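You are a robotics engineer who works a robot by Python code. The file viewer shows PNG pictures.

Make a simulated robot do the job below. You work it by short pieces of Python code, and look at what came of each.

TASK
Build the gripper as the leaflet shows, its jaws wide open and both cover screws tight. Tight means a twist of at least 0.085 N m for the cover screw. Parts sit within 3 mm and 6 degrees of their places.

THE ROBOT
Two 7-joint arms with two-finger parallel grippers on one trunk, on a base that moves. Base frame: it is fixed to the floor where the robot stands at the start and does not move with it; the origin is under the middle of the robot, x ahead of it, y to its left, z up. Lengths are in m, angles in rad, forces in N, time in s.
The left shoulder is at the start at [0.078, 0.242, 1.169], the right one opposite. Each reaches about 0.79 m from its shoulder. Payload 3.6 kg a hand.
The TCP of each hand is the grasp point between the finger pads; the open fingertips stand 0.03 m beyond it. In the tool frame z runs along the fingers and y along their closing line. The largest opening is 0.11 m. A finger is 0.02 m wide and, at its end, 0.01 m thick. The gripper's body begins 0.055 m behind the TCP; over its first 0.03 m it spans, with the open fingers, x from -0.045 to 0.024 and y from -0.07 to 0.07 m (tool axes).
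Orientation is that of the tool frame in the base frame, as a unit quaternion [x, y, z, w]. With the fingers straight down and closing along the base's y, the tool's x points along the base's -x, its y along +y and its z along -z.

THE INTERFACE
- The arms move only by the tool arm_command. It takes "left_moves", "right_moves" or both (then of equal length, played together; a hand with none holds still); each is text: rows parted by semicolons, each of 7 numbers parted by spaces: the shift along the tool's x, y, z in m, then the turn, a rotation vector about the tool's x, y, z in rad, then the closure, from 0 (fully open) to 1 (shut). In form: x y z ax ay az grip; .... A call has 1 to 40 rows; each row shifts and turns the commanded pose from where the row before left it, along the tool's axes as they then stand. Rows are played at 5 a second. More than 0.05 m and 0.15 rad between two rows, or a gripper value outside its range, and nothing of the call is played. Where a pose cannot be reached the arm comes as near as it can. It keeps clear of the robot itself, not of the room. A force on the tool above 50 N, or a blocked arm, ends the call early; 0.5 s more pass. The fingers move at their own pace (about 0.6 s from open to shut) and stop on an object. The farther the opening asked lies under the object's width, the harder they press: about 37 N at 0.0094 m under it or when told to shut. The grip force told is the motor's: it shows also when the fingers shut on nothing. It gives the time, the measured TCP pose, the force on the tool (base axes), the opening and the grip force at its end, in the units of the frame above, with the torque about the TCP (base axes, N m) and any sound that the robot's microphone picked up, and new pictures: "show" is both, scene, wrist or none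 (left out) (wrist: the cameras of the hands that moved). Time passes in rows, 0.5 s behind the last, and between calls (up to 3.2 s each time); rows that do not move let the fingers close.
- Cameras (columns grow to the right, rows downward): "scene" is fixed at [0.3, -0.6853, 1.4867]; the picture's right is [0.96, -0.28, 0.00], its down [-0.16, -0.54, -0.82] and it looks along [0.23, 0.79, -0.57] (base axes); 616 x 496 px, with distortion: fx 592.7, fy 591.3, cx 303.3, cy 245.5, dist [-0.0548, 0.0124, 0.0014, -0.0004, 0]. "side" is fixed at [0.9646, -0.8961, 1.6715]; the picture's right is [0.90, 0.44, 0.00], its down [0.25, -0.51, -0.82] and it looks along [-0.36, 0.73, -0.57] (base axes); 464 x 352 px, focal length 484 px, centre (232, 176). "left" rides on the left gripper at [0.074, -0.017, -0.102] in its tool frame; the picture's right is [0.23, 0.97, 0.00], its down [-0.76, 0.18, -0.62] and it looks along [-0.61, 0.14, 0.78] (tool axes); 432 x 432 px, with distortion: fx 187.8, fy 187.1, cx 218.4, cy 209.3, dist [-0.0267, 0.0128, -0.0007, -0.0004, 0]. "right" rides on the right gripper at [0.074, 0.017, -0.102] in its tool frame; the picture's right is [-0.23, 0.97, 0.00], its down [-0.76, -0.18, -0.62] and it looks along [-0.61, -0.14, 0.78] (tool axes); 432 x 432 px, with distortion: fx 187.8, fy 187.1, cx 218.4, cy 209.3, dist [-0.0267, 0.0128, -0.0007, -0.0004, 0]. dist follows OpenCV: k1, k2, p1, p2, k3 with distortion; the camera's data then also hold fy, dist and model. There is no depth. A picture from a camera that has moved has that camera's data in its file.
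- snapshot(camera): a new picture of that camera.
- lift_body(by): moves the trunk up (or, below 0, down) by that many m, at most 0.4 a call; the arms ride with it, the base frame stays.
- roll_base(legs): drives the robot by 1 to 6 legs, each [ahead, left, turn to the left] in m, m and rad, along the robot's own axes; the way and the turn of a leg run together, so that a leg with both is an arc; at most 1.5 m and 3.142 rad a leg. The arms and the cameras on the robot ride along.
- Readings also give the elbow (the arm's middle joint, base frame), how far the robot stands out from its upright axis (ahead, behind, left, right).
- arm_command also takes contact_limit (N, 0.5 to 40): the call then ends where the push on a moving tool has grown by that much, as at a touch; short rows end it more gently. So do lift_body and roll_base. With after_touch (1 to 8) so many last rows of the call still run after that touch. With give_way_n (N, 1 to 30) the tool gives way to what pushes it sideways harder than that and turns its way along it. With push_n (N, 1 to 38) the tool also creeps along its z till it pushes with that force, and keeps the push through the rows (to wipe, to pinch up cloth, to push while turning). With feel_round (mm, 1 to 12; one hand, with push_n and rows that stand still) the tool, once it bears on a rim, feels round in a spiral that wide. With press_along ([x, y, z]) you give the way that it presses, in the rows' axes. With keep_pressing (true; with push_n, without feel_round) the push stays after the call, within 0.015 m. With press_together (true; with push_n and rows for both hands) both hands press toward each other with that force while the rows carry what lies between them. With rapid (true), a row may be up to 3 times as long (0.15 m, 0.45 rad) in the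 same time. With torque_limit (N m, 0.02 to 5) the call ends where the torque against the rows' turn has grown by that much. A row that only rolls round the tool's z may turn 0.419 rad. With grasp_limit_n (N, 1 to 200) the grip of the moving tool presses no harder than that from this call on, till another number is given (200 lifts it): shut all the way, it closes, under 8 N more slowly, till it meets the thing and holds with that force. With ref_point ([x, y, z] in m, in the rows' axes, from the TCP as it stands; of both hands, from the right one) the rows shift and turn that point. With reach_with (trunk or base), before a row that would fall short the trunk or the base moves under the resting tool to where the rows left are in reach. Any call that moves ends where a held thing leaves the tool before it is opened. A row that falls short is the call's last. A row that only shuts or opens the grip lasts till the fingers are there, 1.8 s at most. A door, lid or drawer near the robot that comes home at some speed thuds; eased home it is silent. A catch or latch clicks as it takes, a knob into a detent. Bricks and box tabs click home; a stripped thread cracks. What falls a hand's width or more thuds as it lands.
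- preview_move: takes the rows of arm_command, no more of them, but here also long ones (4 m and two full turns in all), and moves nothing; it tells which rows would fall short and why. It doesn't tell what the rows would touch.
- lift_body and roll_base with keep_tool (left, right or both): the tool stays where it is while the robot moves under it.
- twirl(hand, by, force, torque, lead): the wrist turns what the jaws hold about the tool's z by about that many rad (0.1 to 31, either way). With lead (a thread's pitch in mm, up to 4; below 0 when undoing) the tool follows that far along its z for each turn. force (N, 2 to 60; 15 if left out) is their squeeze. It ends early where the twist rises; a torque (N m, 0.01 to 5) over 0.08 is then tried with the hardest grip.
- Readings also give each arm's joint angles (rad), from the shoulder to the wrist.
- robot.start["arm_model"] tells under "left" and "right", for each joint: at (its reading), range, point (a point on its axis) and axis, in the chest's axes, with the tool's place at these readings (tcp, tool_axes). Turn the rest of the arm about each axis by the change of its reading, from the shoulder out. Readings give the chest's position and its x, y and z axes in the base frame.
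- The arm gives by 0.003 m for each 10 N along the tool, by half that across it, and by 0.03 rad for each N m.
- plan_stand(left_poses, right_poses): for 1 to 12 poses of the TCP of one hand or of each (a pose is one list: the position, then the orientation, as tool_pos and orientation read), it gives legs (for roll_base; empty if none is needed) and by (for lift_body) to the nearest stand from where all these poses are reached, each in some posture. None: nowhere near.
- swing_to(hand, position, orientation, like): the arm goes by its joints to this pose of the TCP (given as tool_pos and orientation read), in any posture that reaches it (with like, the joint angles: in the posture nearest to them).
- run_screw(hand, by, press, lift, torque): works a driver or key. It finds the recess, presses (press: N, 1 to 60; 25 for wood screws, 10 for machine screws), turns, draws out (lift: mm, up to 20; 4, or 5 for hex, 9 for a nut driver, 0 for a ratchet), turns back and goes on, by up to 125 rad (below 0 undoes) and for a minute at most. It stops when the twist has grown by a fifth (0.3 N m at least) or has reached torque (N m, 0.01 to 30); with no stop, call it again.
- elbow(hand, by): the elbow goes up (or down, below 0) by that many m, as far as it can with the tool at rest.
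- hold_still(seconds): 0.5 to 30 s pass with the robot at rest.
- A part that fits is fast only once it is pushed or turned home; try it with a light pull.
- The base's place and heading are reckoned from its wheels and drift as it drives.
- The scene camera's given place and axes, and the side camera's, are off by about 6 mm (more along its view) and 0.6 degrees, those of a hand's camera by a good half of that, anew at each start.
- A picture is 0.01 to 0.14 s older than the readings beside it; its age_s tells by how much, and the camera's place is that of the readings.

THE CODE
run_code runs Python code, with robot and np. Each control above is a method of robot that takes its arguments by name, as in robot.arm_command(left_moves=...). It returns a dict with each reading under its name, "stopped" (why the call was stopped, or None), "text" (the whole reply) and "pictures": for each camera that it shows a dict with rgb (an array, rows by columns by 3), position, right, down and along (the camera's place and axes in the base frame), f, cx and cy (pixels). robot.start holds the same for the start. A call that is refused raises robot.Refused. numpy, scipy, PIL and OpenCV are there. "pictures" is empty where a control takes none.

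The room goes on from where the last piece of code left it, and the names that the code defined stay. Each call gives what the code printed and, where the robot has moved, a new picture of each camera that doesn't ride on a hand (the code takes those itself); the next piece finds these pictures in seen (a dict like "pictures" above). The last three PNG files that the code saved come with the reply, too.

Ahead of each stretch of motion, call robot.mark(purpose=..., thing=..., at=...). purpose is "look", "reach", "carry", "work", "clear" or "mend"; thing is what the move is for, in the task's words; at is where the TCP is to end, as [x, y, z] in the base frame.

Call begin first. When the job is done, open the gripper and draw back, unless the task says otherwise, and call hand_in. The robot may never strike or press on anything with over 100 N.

Request:
begin()

```text
The code runs in /workdir/runs/start0.
time_s: 0.0
left_tool_pos: [0.5136, 0.2177, 1.2052]
left_orientation: [0.0, 1.0, 0.0, 0.0]
left_contact_force: [1.2, -0.3, 0.8]
left_torque: [-0.01, 0.01, -0.02]
left_finger_gap: 0.1096
left_gripper_force: 0.1
left_joint angles: [2.335, 0.623, -1.761, 1.428, 2.85, -2.269, 1.635]
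left_elbow: [0.3034, 0.3982, 1.317]
right_tool_pos: [0.3785, -0.1607, 1.171]
right_orientation: [0.0, 1.0, 0.0, -0.002]
right_contact_force: [0.2, 0.1, -0.2]
right_torque: [0.01, -0.06, -0.02]
right_finger_gap: 0.11
right_gripper_force: 0.1
right_joint angles: [2.365, 0.738, -1.646, 2.035, -1.693, 2.065, -2.529]
right_elbow: [0.283, -0.4275, 1.3132]
trunk travel left (down, up): [-0.285, 0.478]
robot x, y, heading: [-0.0001, 0.0033, 0.001]
stands out: [0.567, 0.276, 0.472, 0.493]
chest position: [0.0591, 0.0, 1.1716]
chest axes: [[0.9868, 0.0, -0.1617], [0.0, 1.0, 0.0], [0.1617, 0.0, 0.9868]]
at 0 s; pictures: scene, side
```

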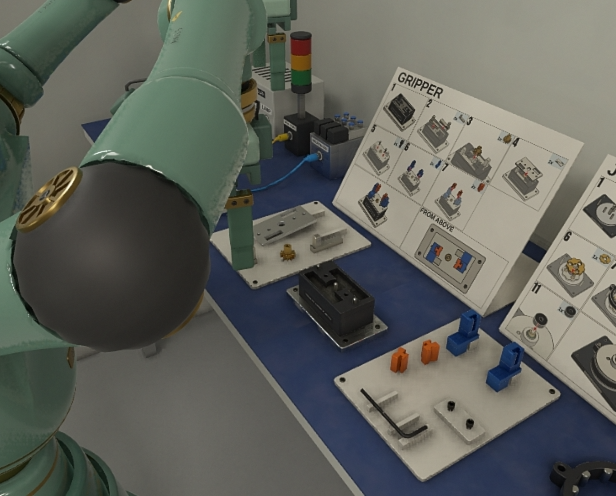

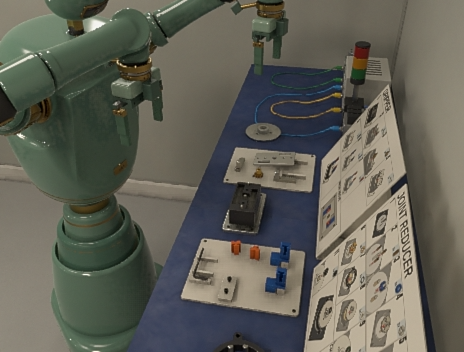

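```python
from PIL import Image
import cv2, os
print(os.getcwd())
print(robot.start.keys())
for k,v in robot.start.items():
    if k not in('pictures','text'): print(k,v)
P={}
for c in ['scene','side','left','right']:
    r=robot.snapshot(camera=c)
    p=r['pictures'][c]; P[c]=p
    print(c,{k:v for k,v in p.items() if k!='rgb'})
    Image.fromarray(p['rgb']).save(f's_{c}.png')
def up(p,box,s,name):
    im=Image.fromarray(p['rgb']).crop(box)
    im=im.resize((int(im.width*s),int(im.height*s)),Image.LANCZOS); im.save(name)
up(P['left'],(0,0,432,432),2,'a.png')
up(P['right'],(0,0,432,432),2,'b.png')
up(P['scene'],(330,55,590,320),4,'c.png')
```

```text
/workdir/runs/start0
dict_keys(['stopped', 'text', 'time_s', 'left_tool_pos', 'left_orientation', 'left_contact_force', 'left_torque', 'left_finger_gap', 'left_gripper_force', 'left_joint angles', 'left_elbow', 'right_tool_pos', 'right_orientation', 'right_contact_force', 'right_torque', 'right_finger_gap', 'right_gripper_force', 'right_joint angles', 'right_elbow', 'trunk travel left (down, up)', 'robot x, y, heading', 'stands out', 'chest position', 'chest axes', 'pictures', 'arm_model'])
stopped None
time_s 0.0
left_tool_pos [0.5136, 0.2177, 1.2052]
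left_orientation [0.0, 1.0, 0.0, 0.0]
left_contact_force [1.2, -0.3, 0.8]
left_torque [-0.01, 0.01, -0.02]
left_finger_gap 0.1096
left_gripper_force 0.1
left_joint angles [2.335, 0.623, -1.761, 1.428, 2.85, -2.269, 1.635]
left_elbow [0.3034, 0.3982, 1.317]
right_tool_pos [0.3785, -0.1607, 1.171]
right_orientation [0.0, 1.0, 0.0, -0.002]
right_contact_force [0.2, 0.1, -0.2]
right_torque [0.01, -0.06, -0.02]
right_finger_gap 0.11
right_gripper_force 0.1
right_joint angles [2.365, 0.738, -1.646, 2.035, -1.693, 2.065, -2.529]
right_elbow [0.283, -0.4275, 1.3132]
trunk travel left (down, up) [-0.285, 0.478]
robot x, y, heading [-0.0001, 0.0033, 0.001]
stands out [0.567, 0.276, 0.472, 0.493]
chest position [0.0591, 0.0, 1.1716]
chest axes [[0.9868, 0.0, -0.1617], [0.0, 1.0, 0.0], [0.1617, 0.0, 0.9868]]
arm_model {'left': {'at': [2.33455, 0.62273, -1.76034, 1.42803, 2.85065, -2.26963, 1.63502], 'range': [[-1.15192, 2.96706], [-0.40143, 2.56563], [-2.56563, 2.56563], [0.03491, 2.51327], [-2.86234, 2.86234], [-2.86234, 2.86234], [-3.00197, 3.00197]], 'point': [[0.0193, 0.1737, 0.0002], [0.0193, 0.2417, 0.0002], [0.0742, 0.2963, 0.0528], [0.2181, 0.4004, 0.1832], [0.2901, 0.3554, 0.2294], [0.4118, 0.217, 0.2956], [0.4208, 0.217, 0.2413]], 'axis': [[0.0, -1.0, 0.0], [-0.692, 0.0, 0.7219], [-0.5864, -0.5833, -0.5621], [0.6003, 0.153, -0.785], [-0.6217, 0.7067, -0.3377], [-0.9339, 0.055, 0.3533], [-0.1623, 0.0002, 0.9867]], 'slides': [False, False, False, False, False, False, False], 'tcp': [0.4427, 0.217, 0.1081], 'tool_axes': [[-0.9868, -0.0008, -0.1623], [-0.0008, 1.0, -0.0003], [0.1623, -0.0002, -0.9867]]}, 'right': {'at': [2.36422, 0.73793, -1.6455, 2.03488, -1.69227, 2.0642, -2.52881], 'range': [[-1.15192, 2.96706], [-0.40143, 2.56563], [-2.56563, 2.56563], [0.03491, 2.51327],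 [-2.86234, 2.86234], [-2.86234, 2.86234], [-3.00197, 3.00197]], 'point': [[0.0193, -0.1737, 0.0002], [0.0193, -0.2417, 0.0002], [0.0679, -0.3047, 0.0496], [0.1964, -0.4301, 0.1772], [0.2385, -0.3495, 0.2099], [0.2847, -0.1613, 0.2383], [0.2936, -0.1613, 0.184]], 'axis': [[0.0, -1.0, 0.0], [0.7131, 0.0, -0.701], [0.5187, -0.6728, 0.5276], [-0.676, 0.0552, 0.7349], [0.236, 0.9609, 0.145], [-0.4111, 0.7081, -0.574], [0.1614, 0.0, -0.9869]], 'slides': [False, False, False, False, False, False, False], 'tcp': [0.3154, -0.1613, 0.0508], 'tool_axes': [[-0.9869, -0.0004, -0.1614], [-0.0004, 1.0, -0.0001], [0.1614, 0.0, -0.9869]]}}
scene {'position': array([ 0.3   , -0.6853,  1.4867]), 'right': array([ 0.9595, -0.2817,  0.    ]), 'down': array([-0.1593, -0.5424, -0.8249]), 'along': array([ 0.2324,  0.7915, -0.5653]), 'f': 592.7, 'cx': 303.3, 'cy': 245.5, 'fy': 591.3, 'dist': array([-0.0548,  0.0124,  0.0014, -0.0004,  0.    ]), 'model': 'radial', 'age_s': 0.115}
side {'position': array([ 0.9646, -0.8961,  1.6715]), 'right': array([0.897 , 0.4421, 0.    ]), 'down': array([ 0.2535, -0.5143, -0.8193]), 'along': array([-0.3622,  0.7349, -0.5734]), 'f': 483.6, 'cx': 232.0, 'cy': 176.0, 'age_s': 0.082}
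left {'position': array([0.44  , 0.1984, 1.3062]), 'right': array([-2.286e-01,  9.736e-01,  9.000e-04]), 'down': array([0.7617, 0.1782, 0.6231]), 'along': array([ 0.6064,  0.1431, -0.7822]), 'f': 187.8, 'cx': 218.4, 'cy': 209.3, 'fy': 187.1, 'dist': array([-0.0267,  0.0128, -0.0007, -0.0004,  0.    ]), 'model': 'radial', 'age_s': 0.043}
right {'position': array([ 0.305 , -0.1441,  1.2713]), 'right': array([2.270e-01, 9.739e-01, 7.000e-04]), 'down': array([ 0.7626, -0.1782,  0.6219]), 'along': array([ 0.6057, -0.1406, -0.7831]), 'f': 187.8, 'cx': 218.4, 'cy': 209.3, 'fy': 187.1, 'dist': array([-0.0267,  0.0128, -0.0007, -0.0004,  0.    ]), 'model': 'radial', 'age_s': 0.032}
at 0 s; pictures: a.png, b.png, c.png
```

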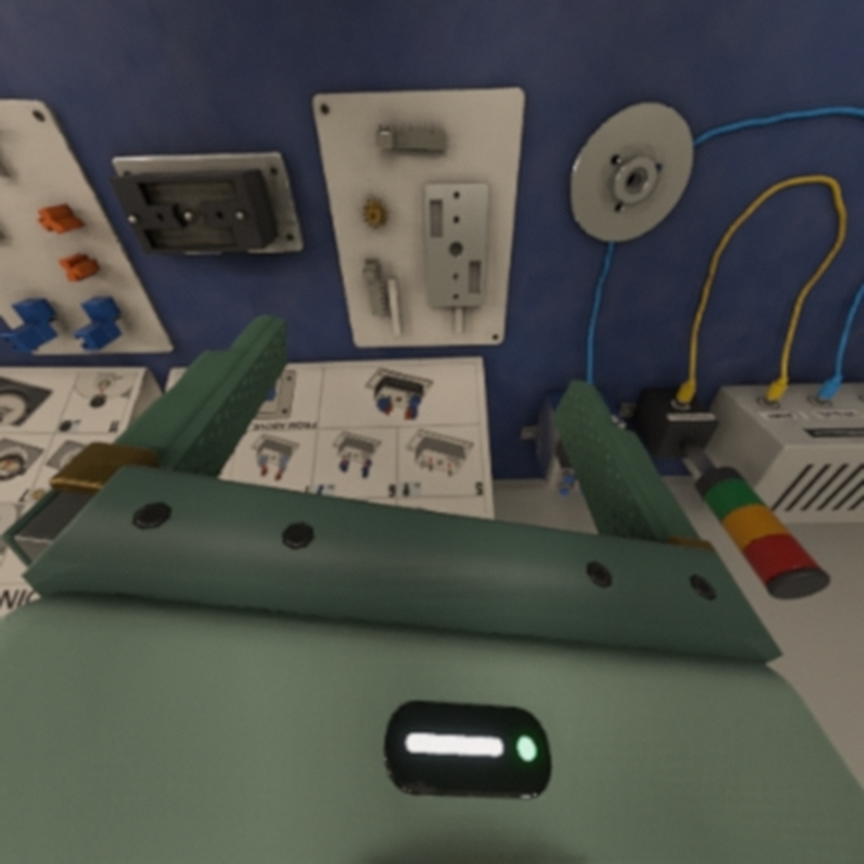

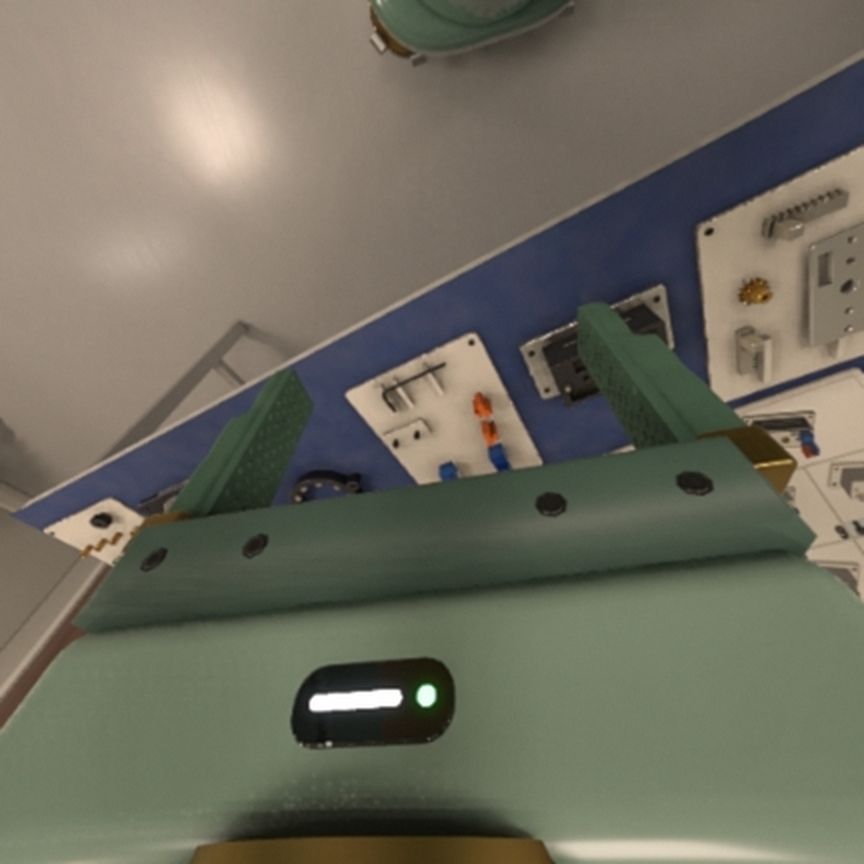

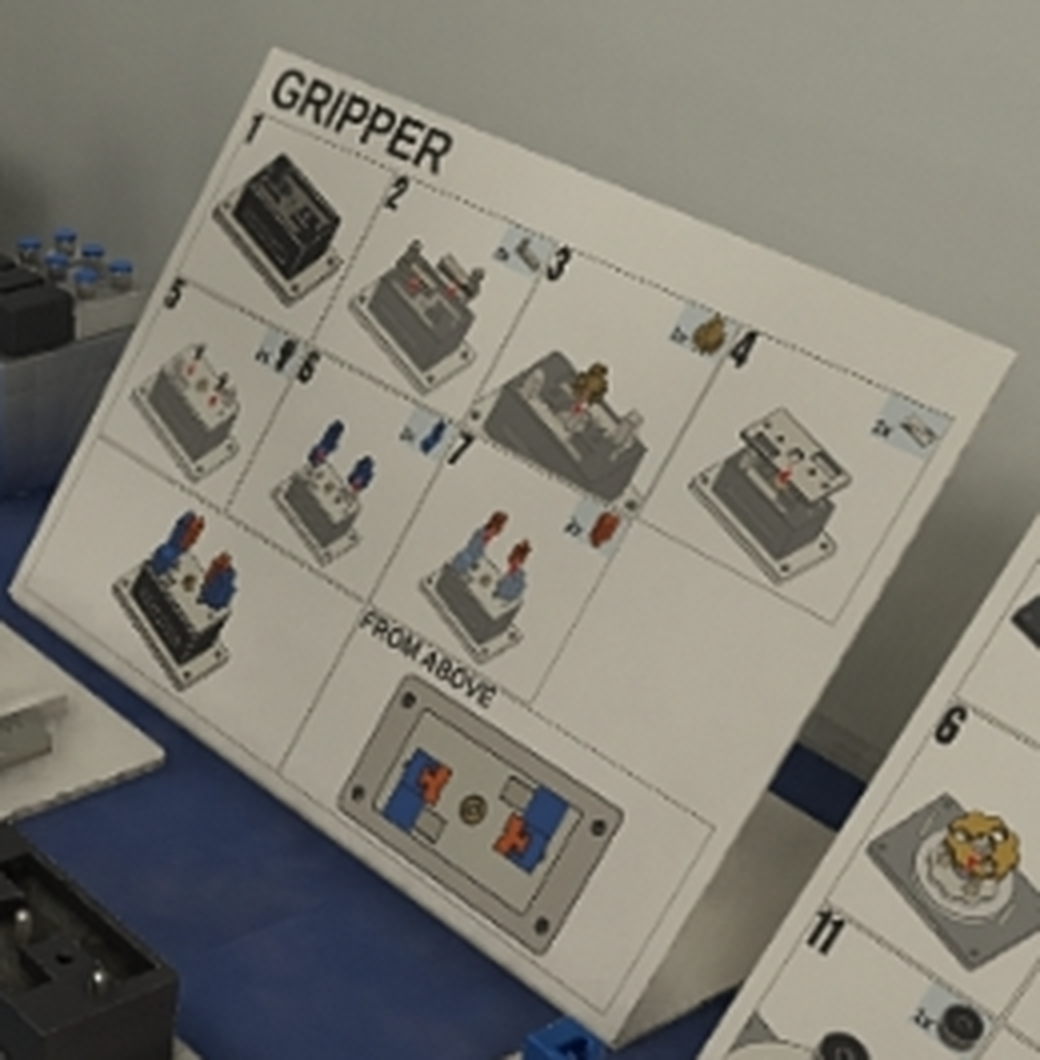

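```python
def avg(c,n=8):
    a=[];
    for i in range(n):
        p=robot.snapshot(camera=c)['pictures'][c]; a.append(p['rgb'].astype(float))
    q=dict(p); q['rgb']=np.clip(np.mean(a,0)+.5,0,255).astype(np.uint8); q['f32']=np.mean(a,0); q['sd']=np.std(a,0).mean()
    return q
import time
t=time.time()
P0={c:avg(c) for c in ['scene','side','left','right']}
print(time.time()-t,[P0[c]['sd'] for c in P0])
def up(p,box,s,name,gamma=1):
    a=p['rgb'] if gamma==1 else (255*(p['rgb']/255.)**gamma).astype(np.uint8)
    im=Image.fromarray(a).crop(box)
    im=im.resize((int(im.width*s),int(im.height*s)),Image.BICUBIC); im.save(name)
up(P0['scene'],(205,185,405,365),6,'a.png',0.7)
up(P0['scene'],(325,295,570,490),5,'b.png',0.8)
up(P0['left'],(45,30,275,190),6,'c.png',0.7)
```

```text
16.289493322372437 [np.float64(0.6947423796562443), np.float64(0.6910331139837276), np.float64(4.527625934295753), np.float64(4.571514796400501)]
at 0 s; pictures: a.png, b.png, c.png
```

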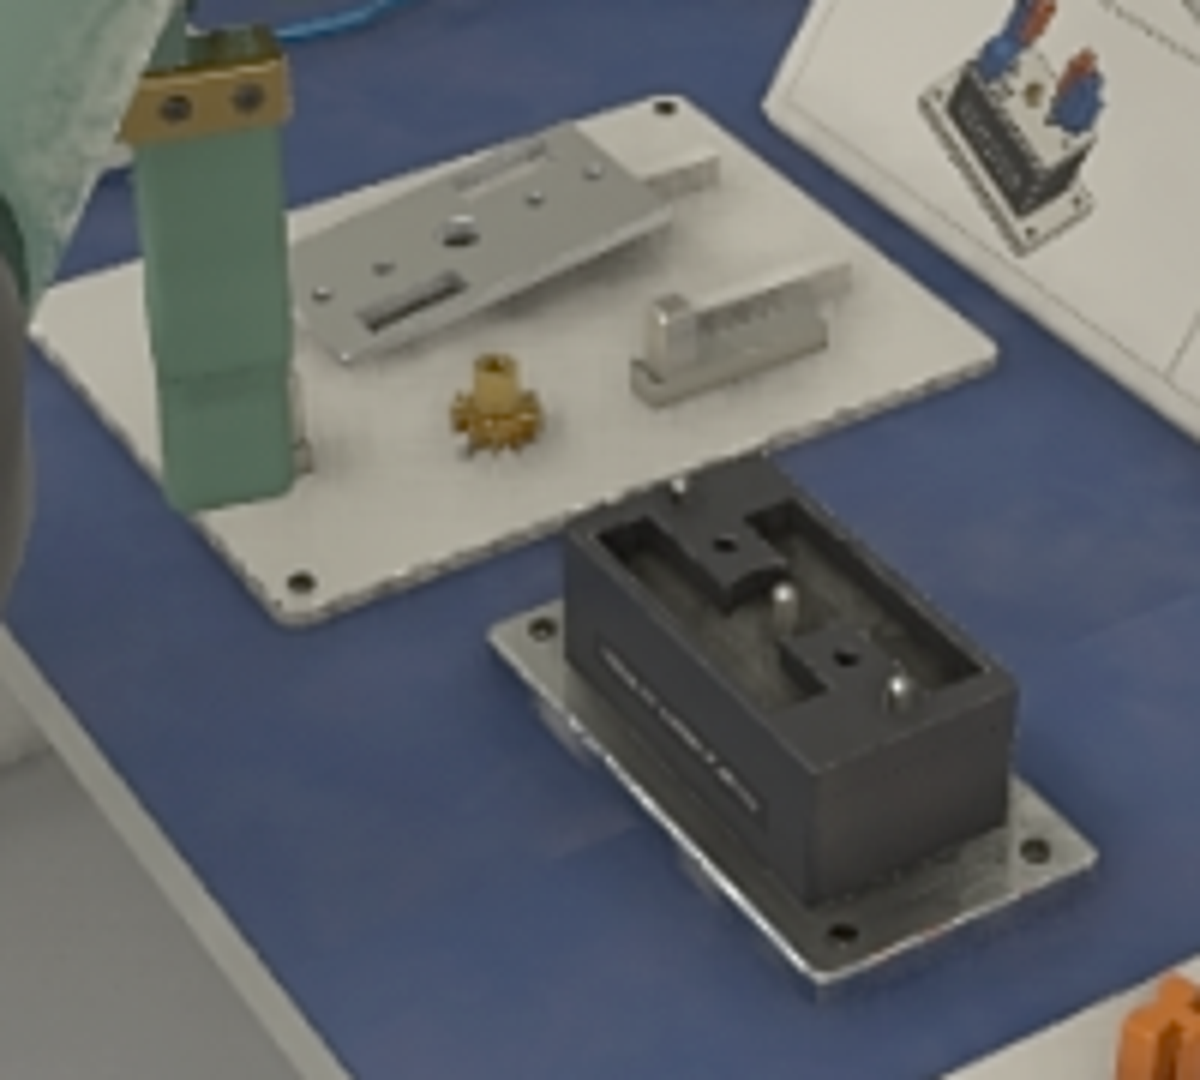

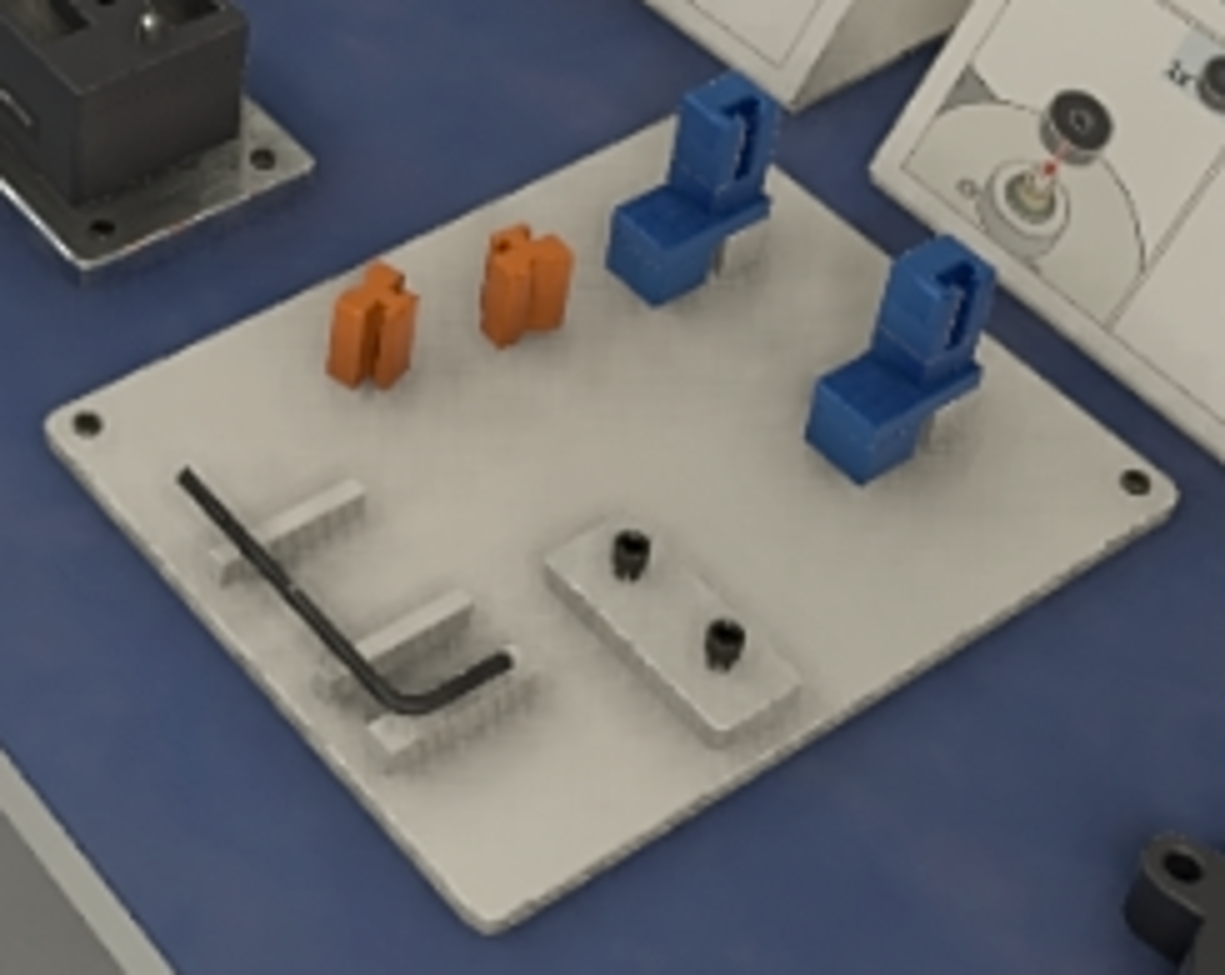

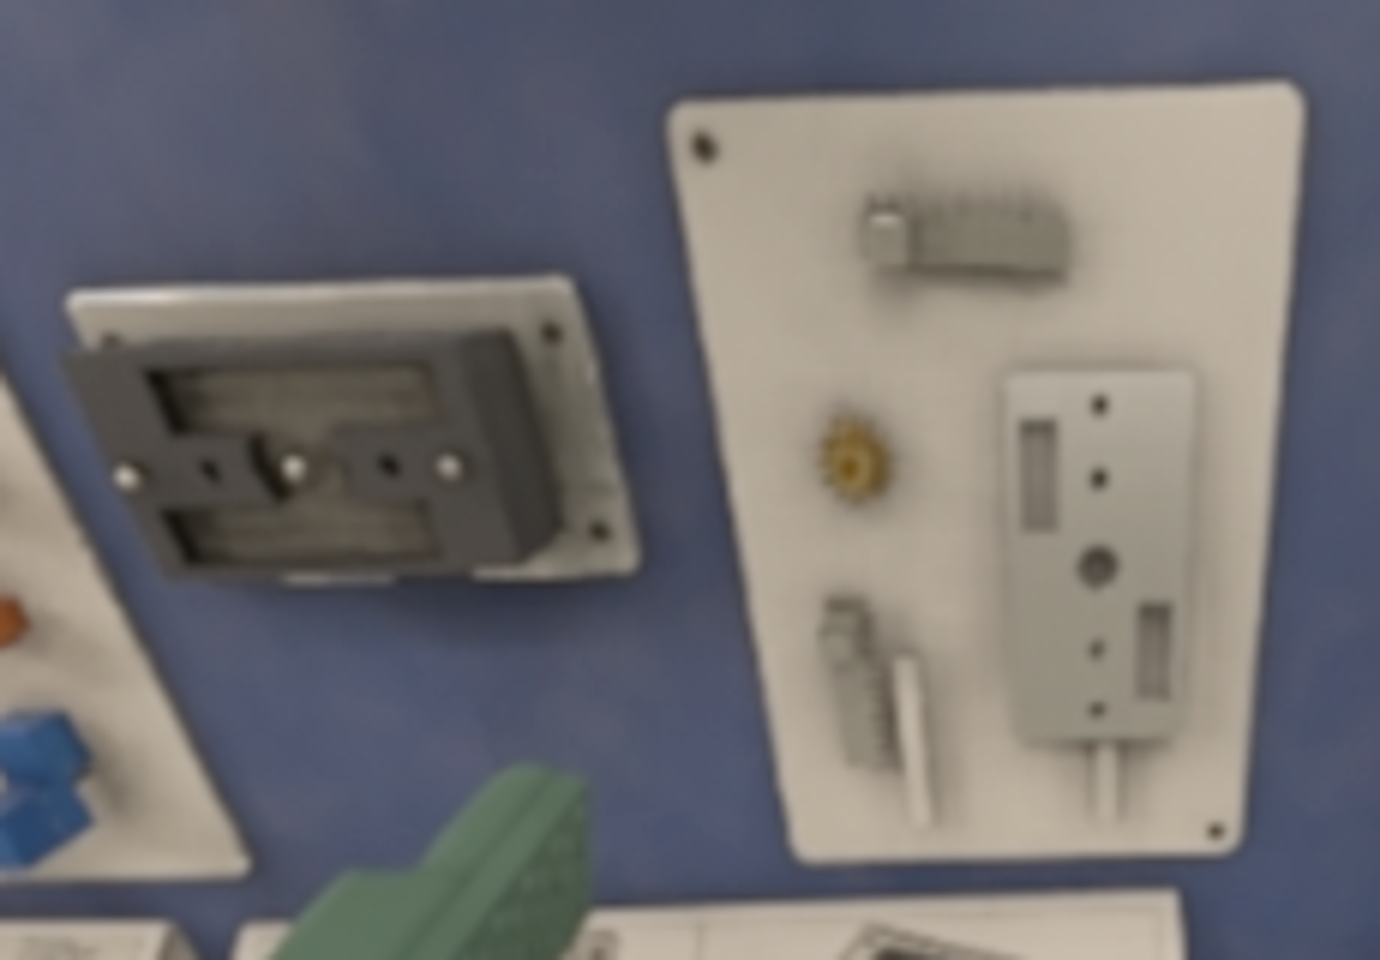

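```python
up(P0['side'],(170,135,330,325),6,'a.png',0.8)
up(P0['right'],(250,70,432,220),7,'b.png',0.7)
# rectify leaflet
src=np.float32([[330+273/4,55+46/4],[330+1017/4,55+353/4],[330+617/4,55+1046/4],[330+8/4,55+595/4]])-0.5
W,H=1600,1300
M=cv2.getPerspectiveTransform(src,np.float32([[0,0],[W,0],[W,H],[0,H]]))
im=cv2.warpPerspective(P0['scene']['rgb'],M,(W,H),flags=cv2.INTER_LANCZOS4)
Image.fromarray(im).save('c.png')
```

```text
at 0 s; pictures: a.png, b.png, c.png
```

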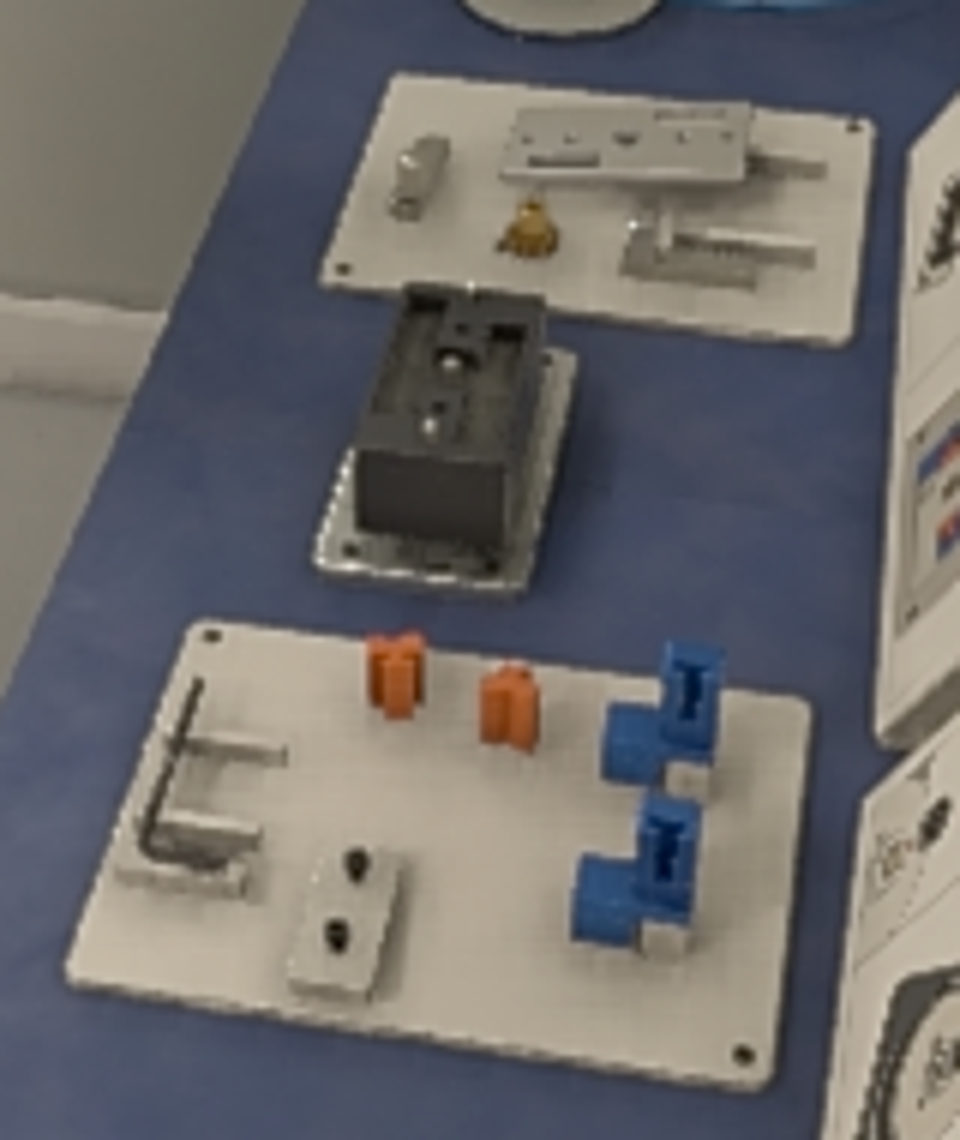

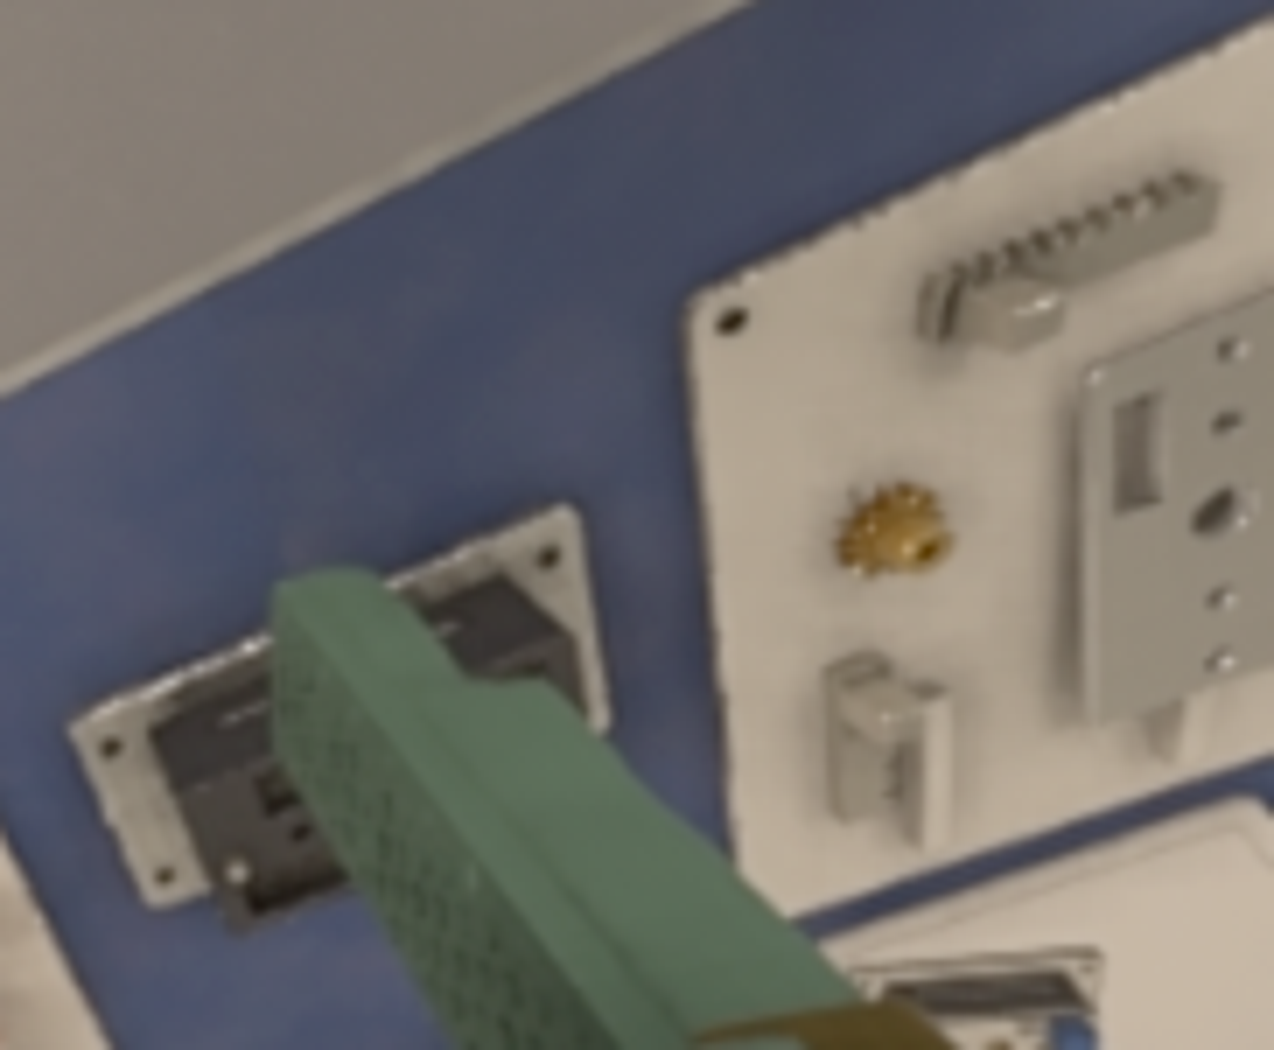

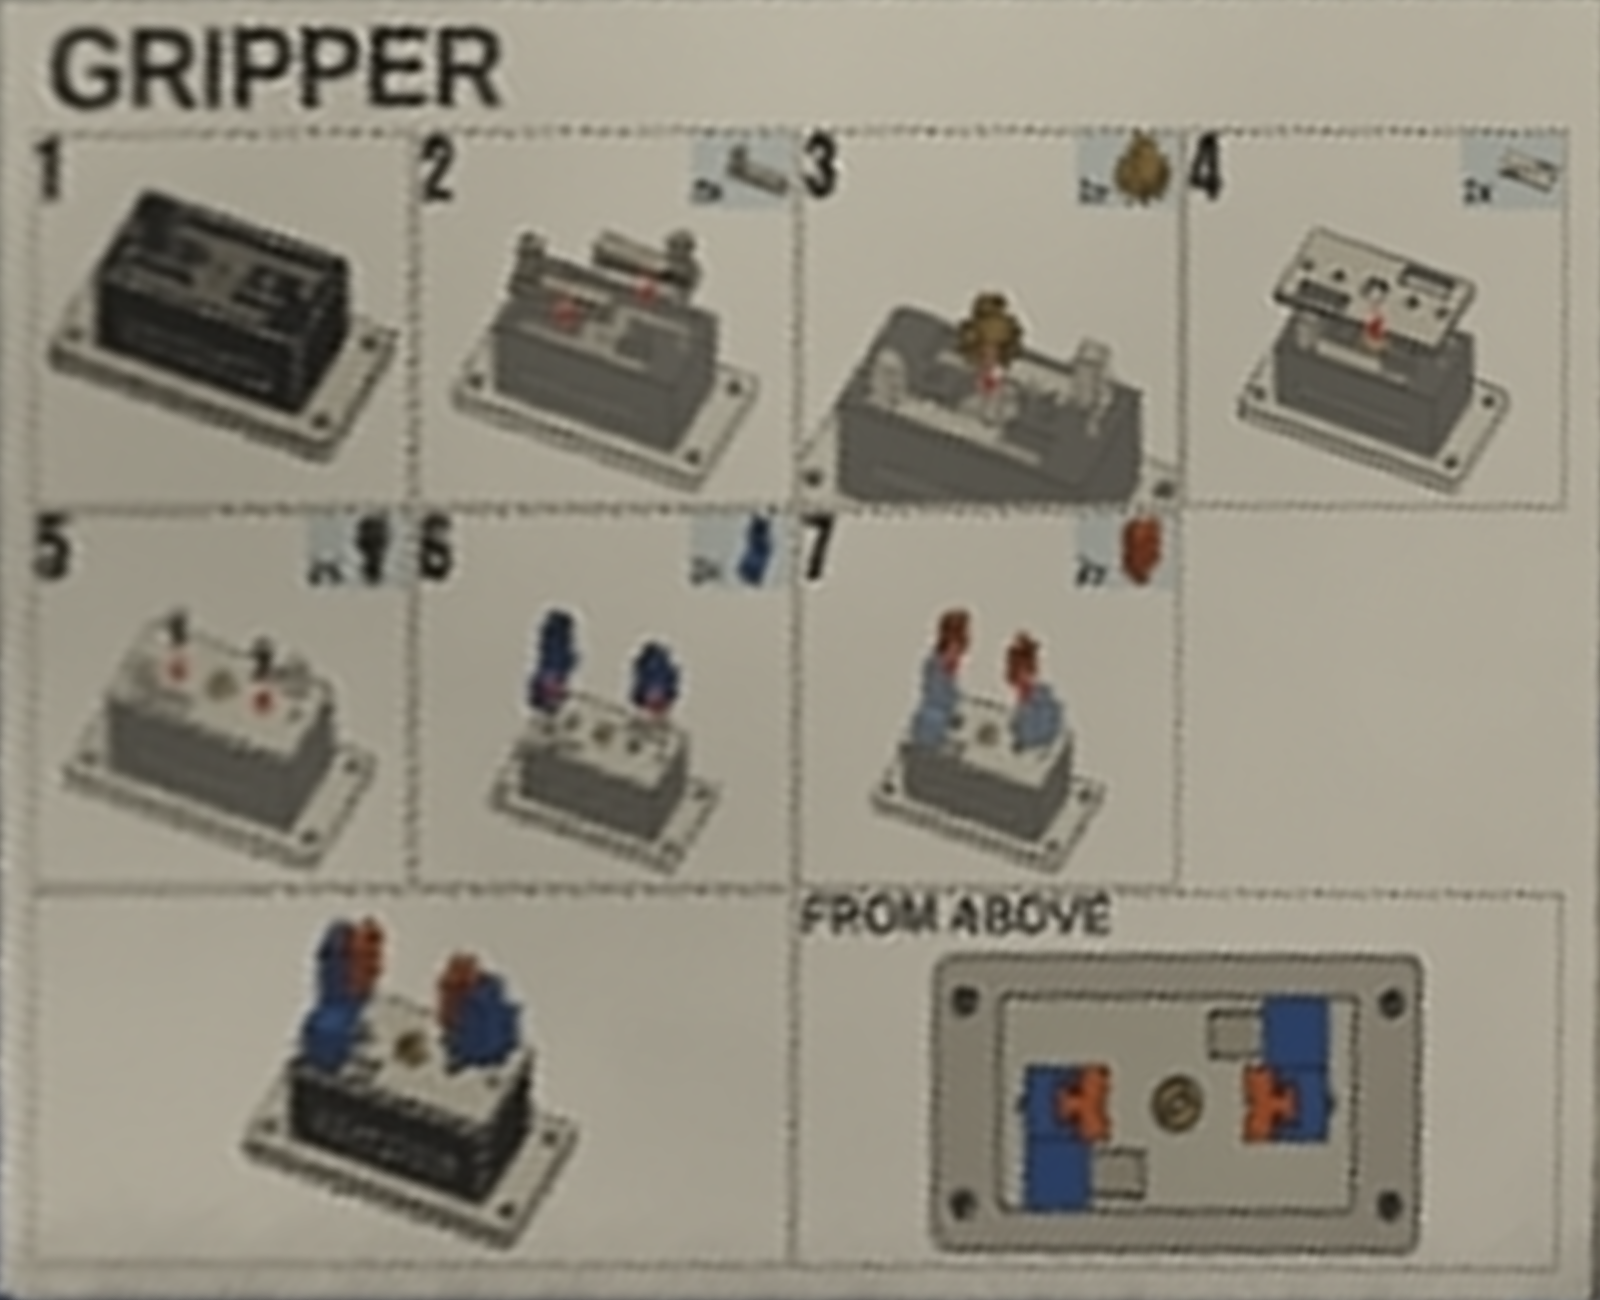

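```python
r=robot.snapshot(camera='left'); print(r['text']); print(r.keys())
r=robot.snapshot(camera='right'); print(r['text']); print({k:v for k,v in r['pictures']['right'].items() if k!='rgb'})
from scipy.spatial.transform import Rotation as Rot
from scipy.optimize import least_squares
np.set_printoptions(precision=4,suppress=True,linewidth=160)
def camRT(p):
    R=np.array([p['right'],p['down'],p['along']],float).T
    U,S,V=np.linalg.svd(R); return U@V,np.array(p['position'],float)
def projRT(p,R,t,X):
    X=np.atleast_2d(X); c=(X-t)@R
    x=c[:,0]/c[:,2]; y=c[:,1]/c[:,2]
    d=p.get('dist',np.zeros(5)); k1,k2,p1,p2,k3=d
    r2=x*x+y*y; s=1+k1*r2+k2*r2*r2+k3*r2**3
    xd=x*s+2*p1*x*y+p2*(r2+2*x*x); yd=y*s+p1*(r2+2*y*y)+2*p2*x*y
    return np.c_[p['f']*xd+p['cx'],p.get('fy',p['f'])*yd+p['cy']]
def rayRT(p,R,t,uv):
    K=np.array([[p['f'],0,p['cx']],[0,p.get('fy',p['f']),p['cy']],[0,0,1.]])
    n=cv2.undistortPointsIter(np.array(uv,float).reshape(-1,1,2),K,np.array(p.get('dist',np.zeros(5)),float),None,None,(3,50,1e-10)).reshape(-1,2)
    d=np.c_[n,np.ones(len(n))]@R.T
    return d/np.linalg.norm(d,axis=1)[:,None]
def blob(p,uv,rad=3,dark=True):
    g=p['f32'].mean(2) if 'f32' in p else p['rgb'].astype(float).mean(2)
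    u,v=uv
    for it in range(5):
        x0,y0=int(round(u)),int(round(v)); n=int(rad+3)
        yy,xx=np.mgrid[y0-n:y0+n+1,x0-n:x0+n+1]; w=g[yy,xx]
        rr=np.hypot(xx-u,yy-v); ring=(rr>rad)&(rr<rad+1.5)
        bg=np.median(w[ring]); d=(bg-w) if dark else (w-bg)
        d=d*(rr<=rad); d=np.clip(d-0.25*d.max(),0,None)
        u,v=(d*xx).sum()/d.sum(),(d*yy).sum()/d.sum()
    return np.array([u,v])
z=lambda o,s:(lambda a,b:np.array([o[0]+a/s-.5,o[1]+b/s-.5]))
sa=z((205,185),6); sb=z((325,295),5); la=z((45,30),6); ra=z((250,70),7); da=z((170,135),6); h2=z((0,0),2)
raw={
'T1a':{'scene':sa(301,582),'left':la(704,147),'right':ra(731,320),'side':da(343,268)},
'T1b':{'scene':sa(665,106),'left':la(1216,831),'side':da(853,126)},
'Bnl':{'scene':sa(542,629),'left':la(551,332),'right':ra(547,556)},
'Bnr':{'scene':sa(843,932),'right':ra(110,747),'side':da(350,550)},
'Bfr':{'scene':sa(1035,850),'right':ra(164,876),'side':da(490,567)},
'Bfl':{'left':la(599,531),'side':da(547,360)},
'T2a':{'scene':sb(87,423),'side':da(212,636),'right':h2(471,342),'left':h2(39,115)},
'T2b':{'scene':sb(1135,482),'side':da(743,1054)},
'Hl':{'scene':sa(724,545),'left':la(390,466),'side':da(461,329)},
'Hr':{'scene':sa(846,658),'left':la(210,471),'right':ra(301,833)},
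}
OBS=[]
for n,d in raw.items():
    for c,uv in d.items():
        b=blob(P0[c],uv,2.6 if c=='scene' else 2.2)
        if np.linalg.norm(b-uv)>1: print('far',n,c,b-uv); b=uv
        OBS.append((n,c,b))
def tri(rays):
    A=np.zeros((3,3));b=np.zeros(3)
    for t,d in rays:
        M=np.eye(3)-np.outer(d,d);A+=M;b+=M@t
    return np.linalg.solve(A,b)
for n in raw:
    rs=[(camRT(P0[c])[1],rayRT(P0[c],*camRT(P0[c]),uv)[0]) for m,c,uv in OBS if m==n]
    X=tri(rs); print(n,X,[round(1000*np.linalg.norm(np.cross(X-t,d)),1) for t,d in rs])
```

```text
taken
dict_keys(['stopped', 'text', 'taken', 'pictures'])
taken
{'position': array([ 0.305 , -0.1441,  1.2713]), 'right': array([2.270e-01, 9.739e-01, 7.000e-04]), 'down': array([ 0.7626, -0.1782,  0.6219]), 'along': array([ 0.6057, -0.1406, -0.7831]), 'f': 187.8, 'cx': 218.4, 'cy': 209.3, 'fy': 187.1, 'dist': array([-0.0267,  0.0128, -0.0007, -0.0004,  0.    ]), 'model': 'radial', 'age_s': 0.032}
far T1b side [-0.1509 -2.6872]
far Bfl side [-1.2625  0.447 ]
T1a [0.4494 0.1003 0.8702] [np.float64(5.2), np.float64(4.3), np.float64(3.8), np.float64(7.6)]
T1b [0.6279 0.3212 0.8752] [np.float64(7.2), np.float64(4.2), np.float64(7.3)]
Bnl [0.506  0.0536 0.8741] [np.float64(3.1), np.float64(5.1), np.float64(2.1)]
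Bnr [ 0.5452 -0.0787  0.8701] [np.float64(2.2), np.float64(5.1), np.float64(6.5)]
Bfr [ 0.602 -0.064  0.872] [np.float64(2.7), np.float64(4.8), np.float64(7.2)]
Bfl [0.57   0.0706 0.881 ] [np.float64(4.0), np.float64(4.0)]
T2a [ 0.5161 -0.1497  0.8702] [np.float64(3.7), np.float64(7.4), np.float64(4.2), np.float64(3.1)]
T2b [ 0.786  -0.2483  0.8654] [np.float64(3.4), np.float64(3.4)]
Hl [0.5483 0.0217 0.9213] [np.float64(6.0), np.float64(2.8), np.float64(5.8)]
Hr [ 0.5596 -0.0347  0.9196] [np.float64(2.1), np.float64(4.2), np.float64(2.1)]
at 0 s; pictures: none, as the robot has not moved
```

```python
lib='''
import numpy as np, cv2
from PIL import Image, ImageDraw
from scipy.spatial.transform import Rotation as Rot
from scipy.optimize import least_squares
'''
from PIL import ImageDraw
V={}   # views: name -> picture dict with 'cam'
for c in P0: V[c+'0']=dict(P0[c],cam=c)
OBS=[(n,c+'0',uv) for n,c,uv in OBS if not(n=='Bfl' and c=='side')]
CORR={c:np.zeros(6) for c in P0}
def pose(v,corr=None):
    p=V[v] if isinstance(v,str) else v
    R,t=camRT(p); k=(corr or CORR)[p['cam']]
    return R@Rot.from_rotvec(k[3:]).as_matrix(), t+R@k[:3]
def proj(v,X,corr=None):
    p=V[v] if isinstance(v,str) else v
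    return projRT(p,*pose(v,corr),X)
def ray(v,uv):
    p=V[v] if isinstance(v,str) else v
    R,t=pose(v); return t,rayRT(p,R,t,uv)[0]
def onz(v,uv,zz):
    t,d=ray(v,uv); return t+d*(zz-t[2])/d[2]
def T3(*a):
    rs=[ray(v,uv) for v,uv in a]; X=tri(rs)
    return X,[round(float(1000*np.linalg.norm(np.cross(X-t,d))),1) for t,d in rs]
PTS={}
FLAT=[['T1a','T1b','T2a','T2b'],['Bnl','Bnr','Bfr','Bfl'],['Hl','Hr']]
def BA(verbose=True):
    global CORR,PTS
    names=sorted({o[0] for o in OBS}); names=[n for n in names if sum(o[0]==n for o in OBS)>=2]
    cams=list(CORR)
    x0=np.concatenate([CORR[c] for c in cams]+[tri([ray(v,uv) for m,v,uv in OBS if m==n]) for n in names])
    byv={}
    for n,v,uv in OBS:
        if n in names: byv.setdefault(v,[]).append((names.index(n),uv))
    def res(x,det=False):
        co={c:x[6*i:6*i+6] for i,c in enumerate(cams)}; X=x[6*len(cams):].reshape(-1,3); r=[];D=[]
        for v,l in byv.items():
            e=proj(v,X[[i for i,_ in l]],co)-np.array([u for _,u in l]); r.append(e.ravel()/0.25)
            D+=[(v,names[i],ee) for (i,_),ee in zip(l,e)]
        if det: return D
        for c in cams:
            s=[.005,.005,.008,.008,.008,.008] if c in('scene','side') else [.0025]*3+[.005]*3
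            r.append(co[c]/s)
        for g in FLAT:
            zz=np.array([X[names.index(n),2] for n in g if n in names]); r.append((zz-zz.mean())/0.0002)
        return np.concatenate(r)
    s=least_squares(res,x0,loss='soft_l1',x_scale=0.001)
    CORR={c:s.x[6*i:6*i+6] for i,c in enumerate(cams)}
    PTS={n:s.x[6*len(cams)+3*i:6*len(cams)+3*i+3] for i,n in enumerate(names)}
    C=np.linalg.inv(s.jac.T@s.jac); sd=np.sqrt(np.diag(C))
    if verbose:
        for i,c in enumerate(cams): print(c,CORR[c]*1000,sd[6*i:6*i+6].round(4)*1000)
        for i,n in enumerate(names): print(n,PTS[n],sd[6*len(cams)+3*i:][:3]*1000)
        D=res(s.x,True); print('rms',np.sqrt(np.mean([e@e/2 for _,_,e in D])))
        for v,n,e in D:
            if np.abs(e).max()>.5: print('  ',v,n,e)
OBS=[o for o in OBS if not(o[0]=='T1b' and o[1]=='side0')]+[('T1b','side0',da(853,126))]
BA()
```

```text
scene [ 1.4688 -2.5826  2.2333 -3.4918  3.7066  8.0328] [3.5 3.5 4.2 2.7 3.5 3.3]
side [-2.3306  1.3674 -2.6098 -3.8556 -3.5186  9.8765] [4.3 4.2 6.8 3.  3.4 4. ]
left [ 0.9724 -1.4078 -1.2203  2.352   4.85   -0.2315] [2.5 2.4 2.2 4.6 4.2 3. ]
right [ 0.0741  1.2251  1.4887 -2.8474 -0.5971  0.7974] [2.1 2.4 2.3 4.6 4.1 3.4]
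Bfr [ 0.602  -0.0695  0.8721] [2.6515 2.2447 3.3861]
Bnl [0.5079 0.0539 0.8721] [2.5219 2.3086 3.3816]
Bnr [ 0.545  -0.0841  0.872 ] [2.5042 2.2049 3.3861]
Hl [0.5476 0.0191 0.9173] [2.5044 2.2227 3.1499]
Hr [ 0.5617 -0.0349  0.9173] [2.4963 2.1634 3.1507]
T1a [0.4494 0.0984 0.8681] [2.502  2.4192 3.4192]
T1b [0.6284 0.3216 0.8682] [3.1231 3.5868 3.4308]
T2a [ 0.5157 -0.1521  0.8681] [2.4554 2.2174 3.4222]
T2b [ 0.7822 -0.2583  0.8681] [3.3049 2.6353 3.4224]
rms 0.1290490803565329
   side0 Bfr [0.1215 0.5544]
at 0 s; pictures: none, as the robot has not moved
```

```python
def ortho(v,C,ex,ey,w,h,ppm=8,gamma=.7,grid=10,gain=1):
    """plane through C; picture right=ex, up=ey; w,h in mm"""
    p=V[v] if isinstance(v,str) else v
    a=(np.arange(int(w*ppm))+.5)/ppm-w/2; b=h/2-(np.arange(int(h*ppm))+.5)/ppm
    A,B=np.meshgrid(a,b); X=np.array(C)+(A[...,None]*np.array(ex)+B[...,None]*np.array(ey))/1000
    uv=proj(v,X.reshape(-1,3)).reshape(len(b),len(a),2).astype(np.float32)
    src=p['f32'].astype(np.float32) if 'f32' in p else p['rgb'].astype(np.float32)
    o=cv2.remap(src,uv[...,0],uv[...,1],cv2.INTER_CUBIC)
    o=np.clip(255*gain*(np.clip(o,0,255)/255)**gamma,0,255).astype(np.uint8)
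    im=Image.fromarray(o); d=ImageDraw.Draw(im,'RGBA')
    if grid:
        for k in range(-int(w/2//grid),int(w/2//grid)+1):
            x=(k*grid+w/2)*ppm; d.line([x,0,x,im.height],fill=(255,255,0,110 if k==0 else 45)); d.text((x+2,2),str(k*grid),fill=(255,0,0,255))
        for k in range(-int(h/2//grid),int(h/2//grid)+1):
            y=(h/2-k*grid)*ppm; d.line([0,y,im.width,y],fill=(255,255,0,110 if k==0 else 45)); d.text((2,y+1),str(k*grid),fill=(255,0,0,255))
    return im
def stack(ims,name,horiz=False):
    if horiz:
        o=Image.new('RGB',(sum(i.width for i in ims),max(i.height for i in ims))); x=0
        for i in ims: o.paste(i,(x,0)); x+=i.width
    else:
        o=Image.new('RGB',(max(i.width for i in ims),sum(i.height for i in ims))); y=0
        for i in ims: o.paste(i,(0,y)); y+=i.height
    o.save(name)
TH=np.radians(14.9); EU=np.array([np.sin(TH),-np.cos(TH),0]); EV=np.array([np.cos(TH),np.sin(TH),0]); EZ=np.array([0,0,1.])
HC=(PTS['Hl']+PTS['Hr'])/2
stack([ortho(v,HC,EU,EV,140,76,8,.5) for v in['scene0','left0']],'a.png')
T1C=np.array([*(PTS['T1a']+PTS['T1b'])[:2]/2,0.878])
stack([ortho(v,T1C,EU,EV,170,250,4.5,.9) for v in['scene0','left0']],'b.png',True)
stack([ortho(v,T1C,EU,EV,170,250,4.5,.9) for v in['side0','right0']],'c.png',True)
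print(HC,T1C)
```

```text
[ 0.5547 -0.0079  0.9173] [0.5389 0.21   0.878 ]
at 0 s; pictures: a.png, b.png, c.png
```

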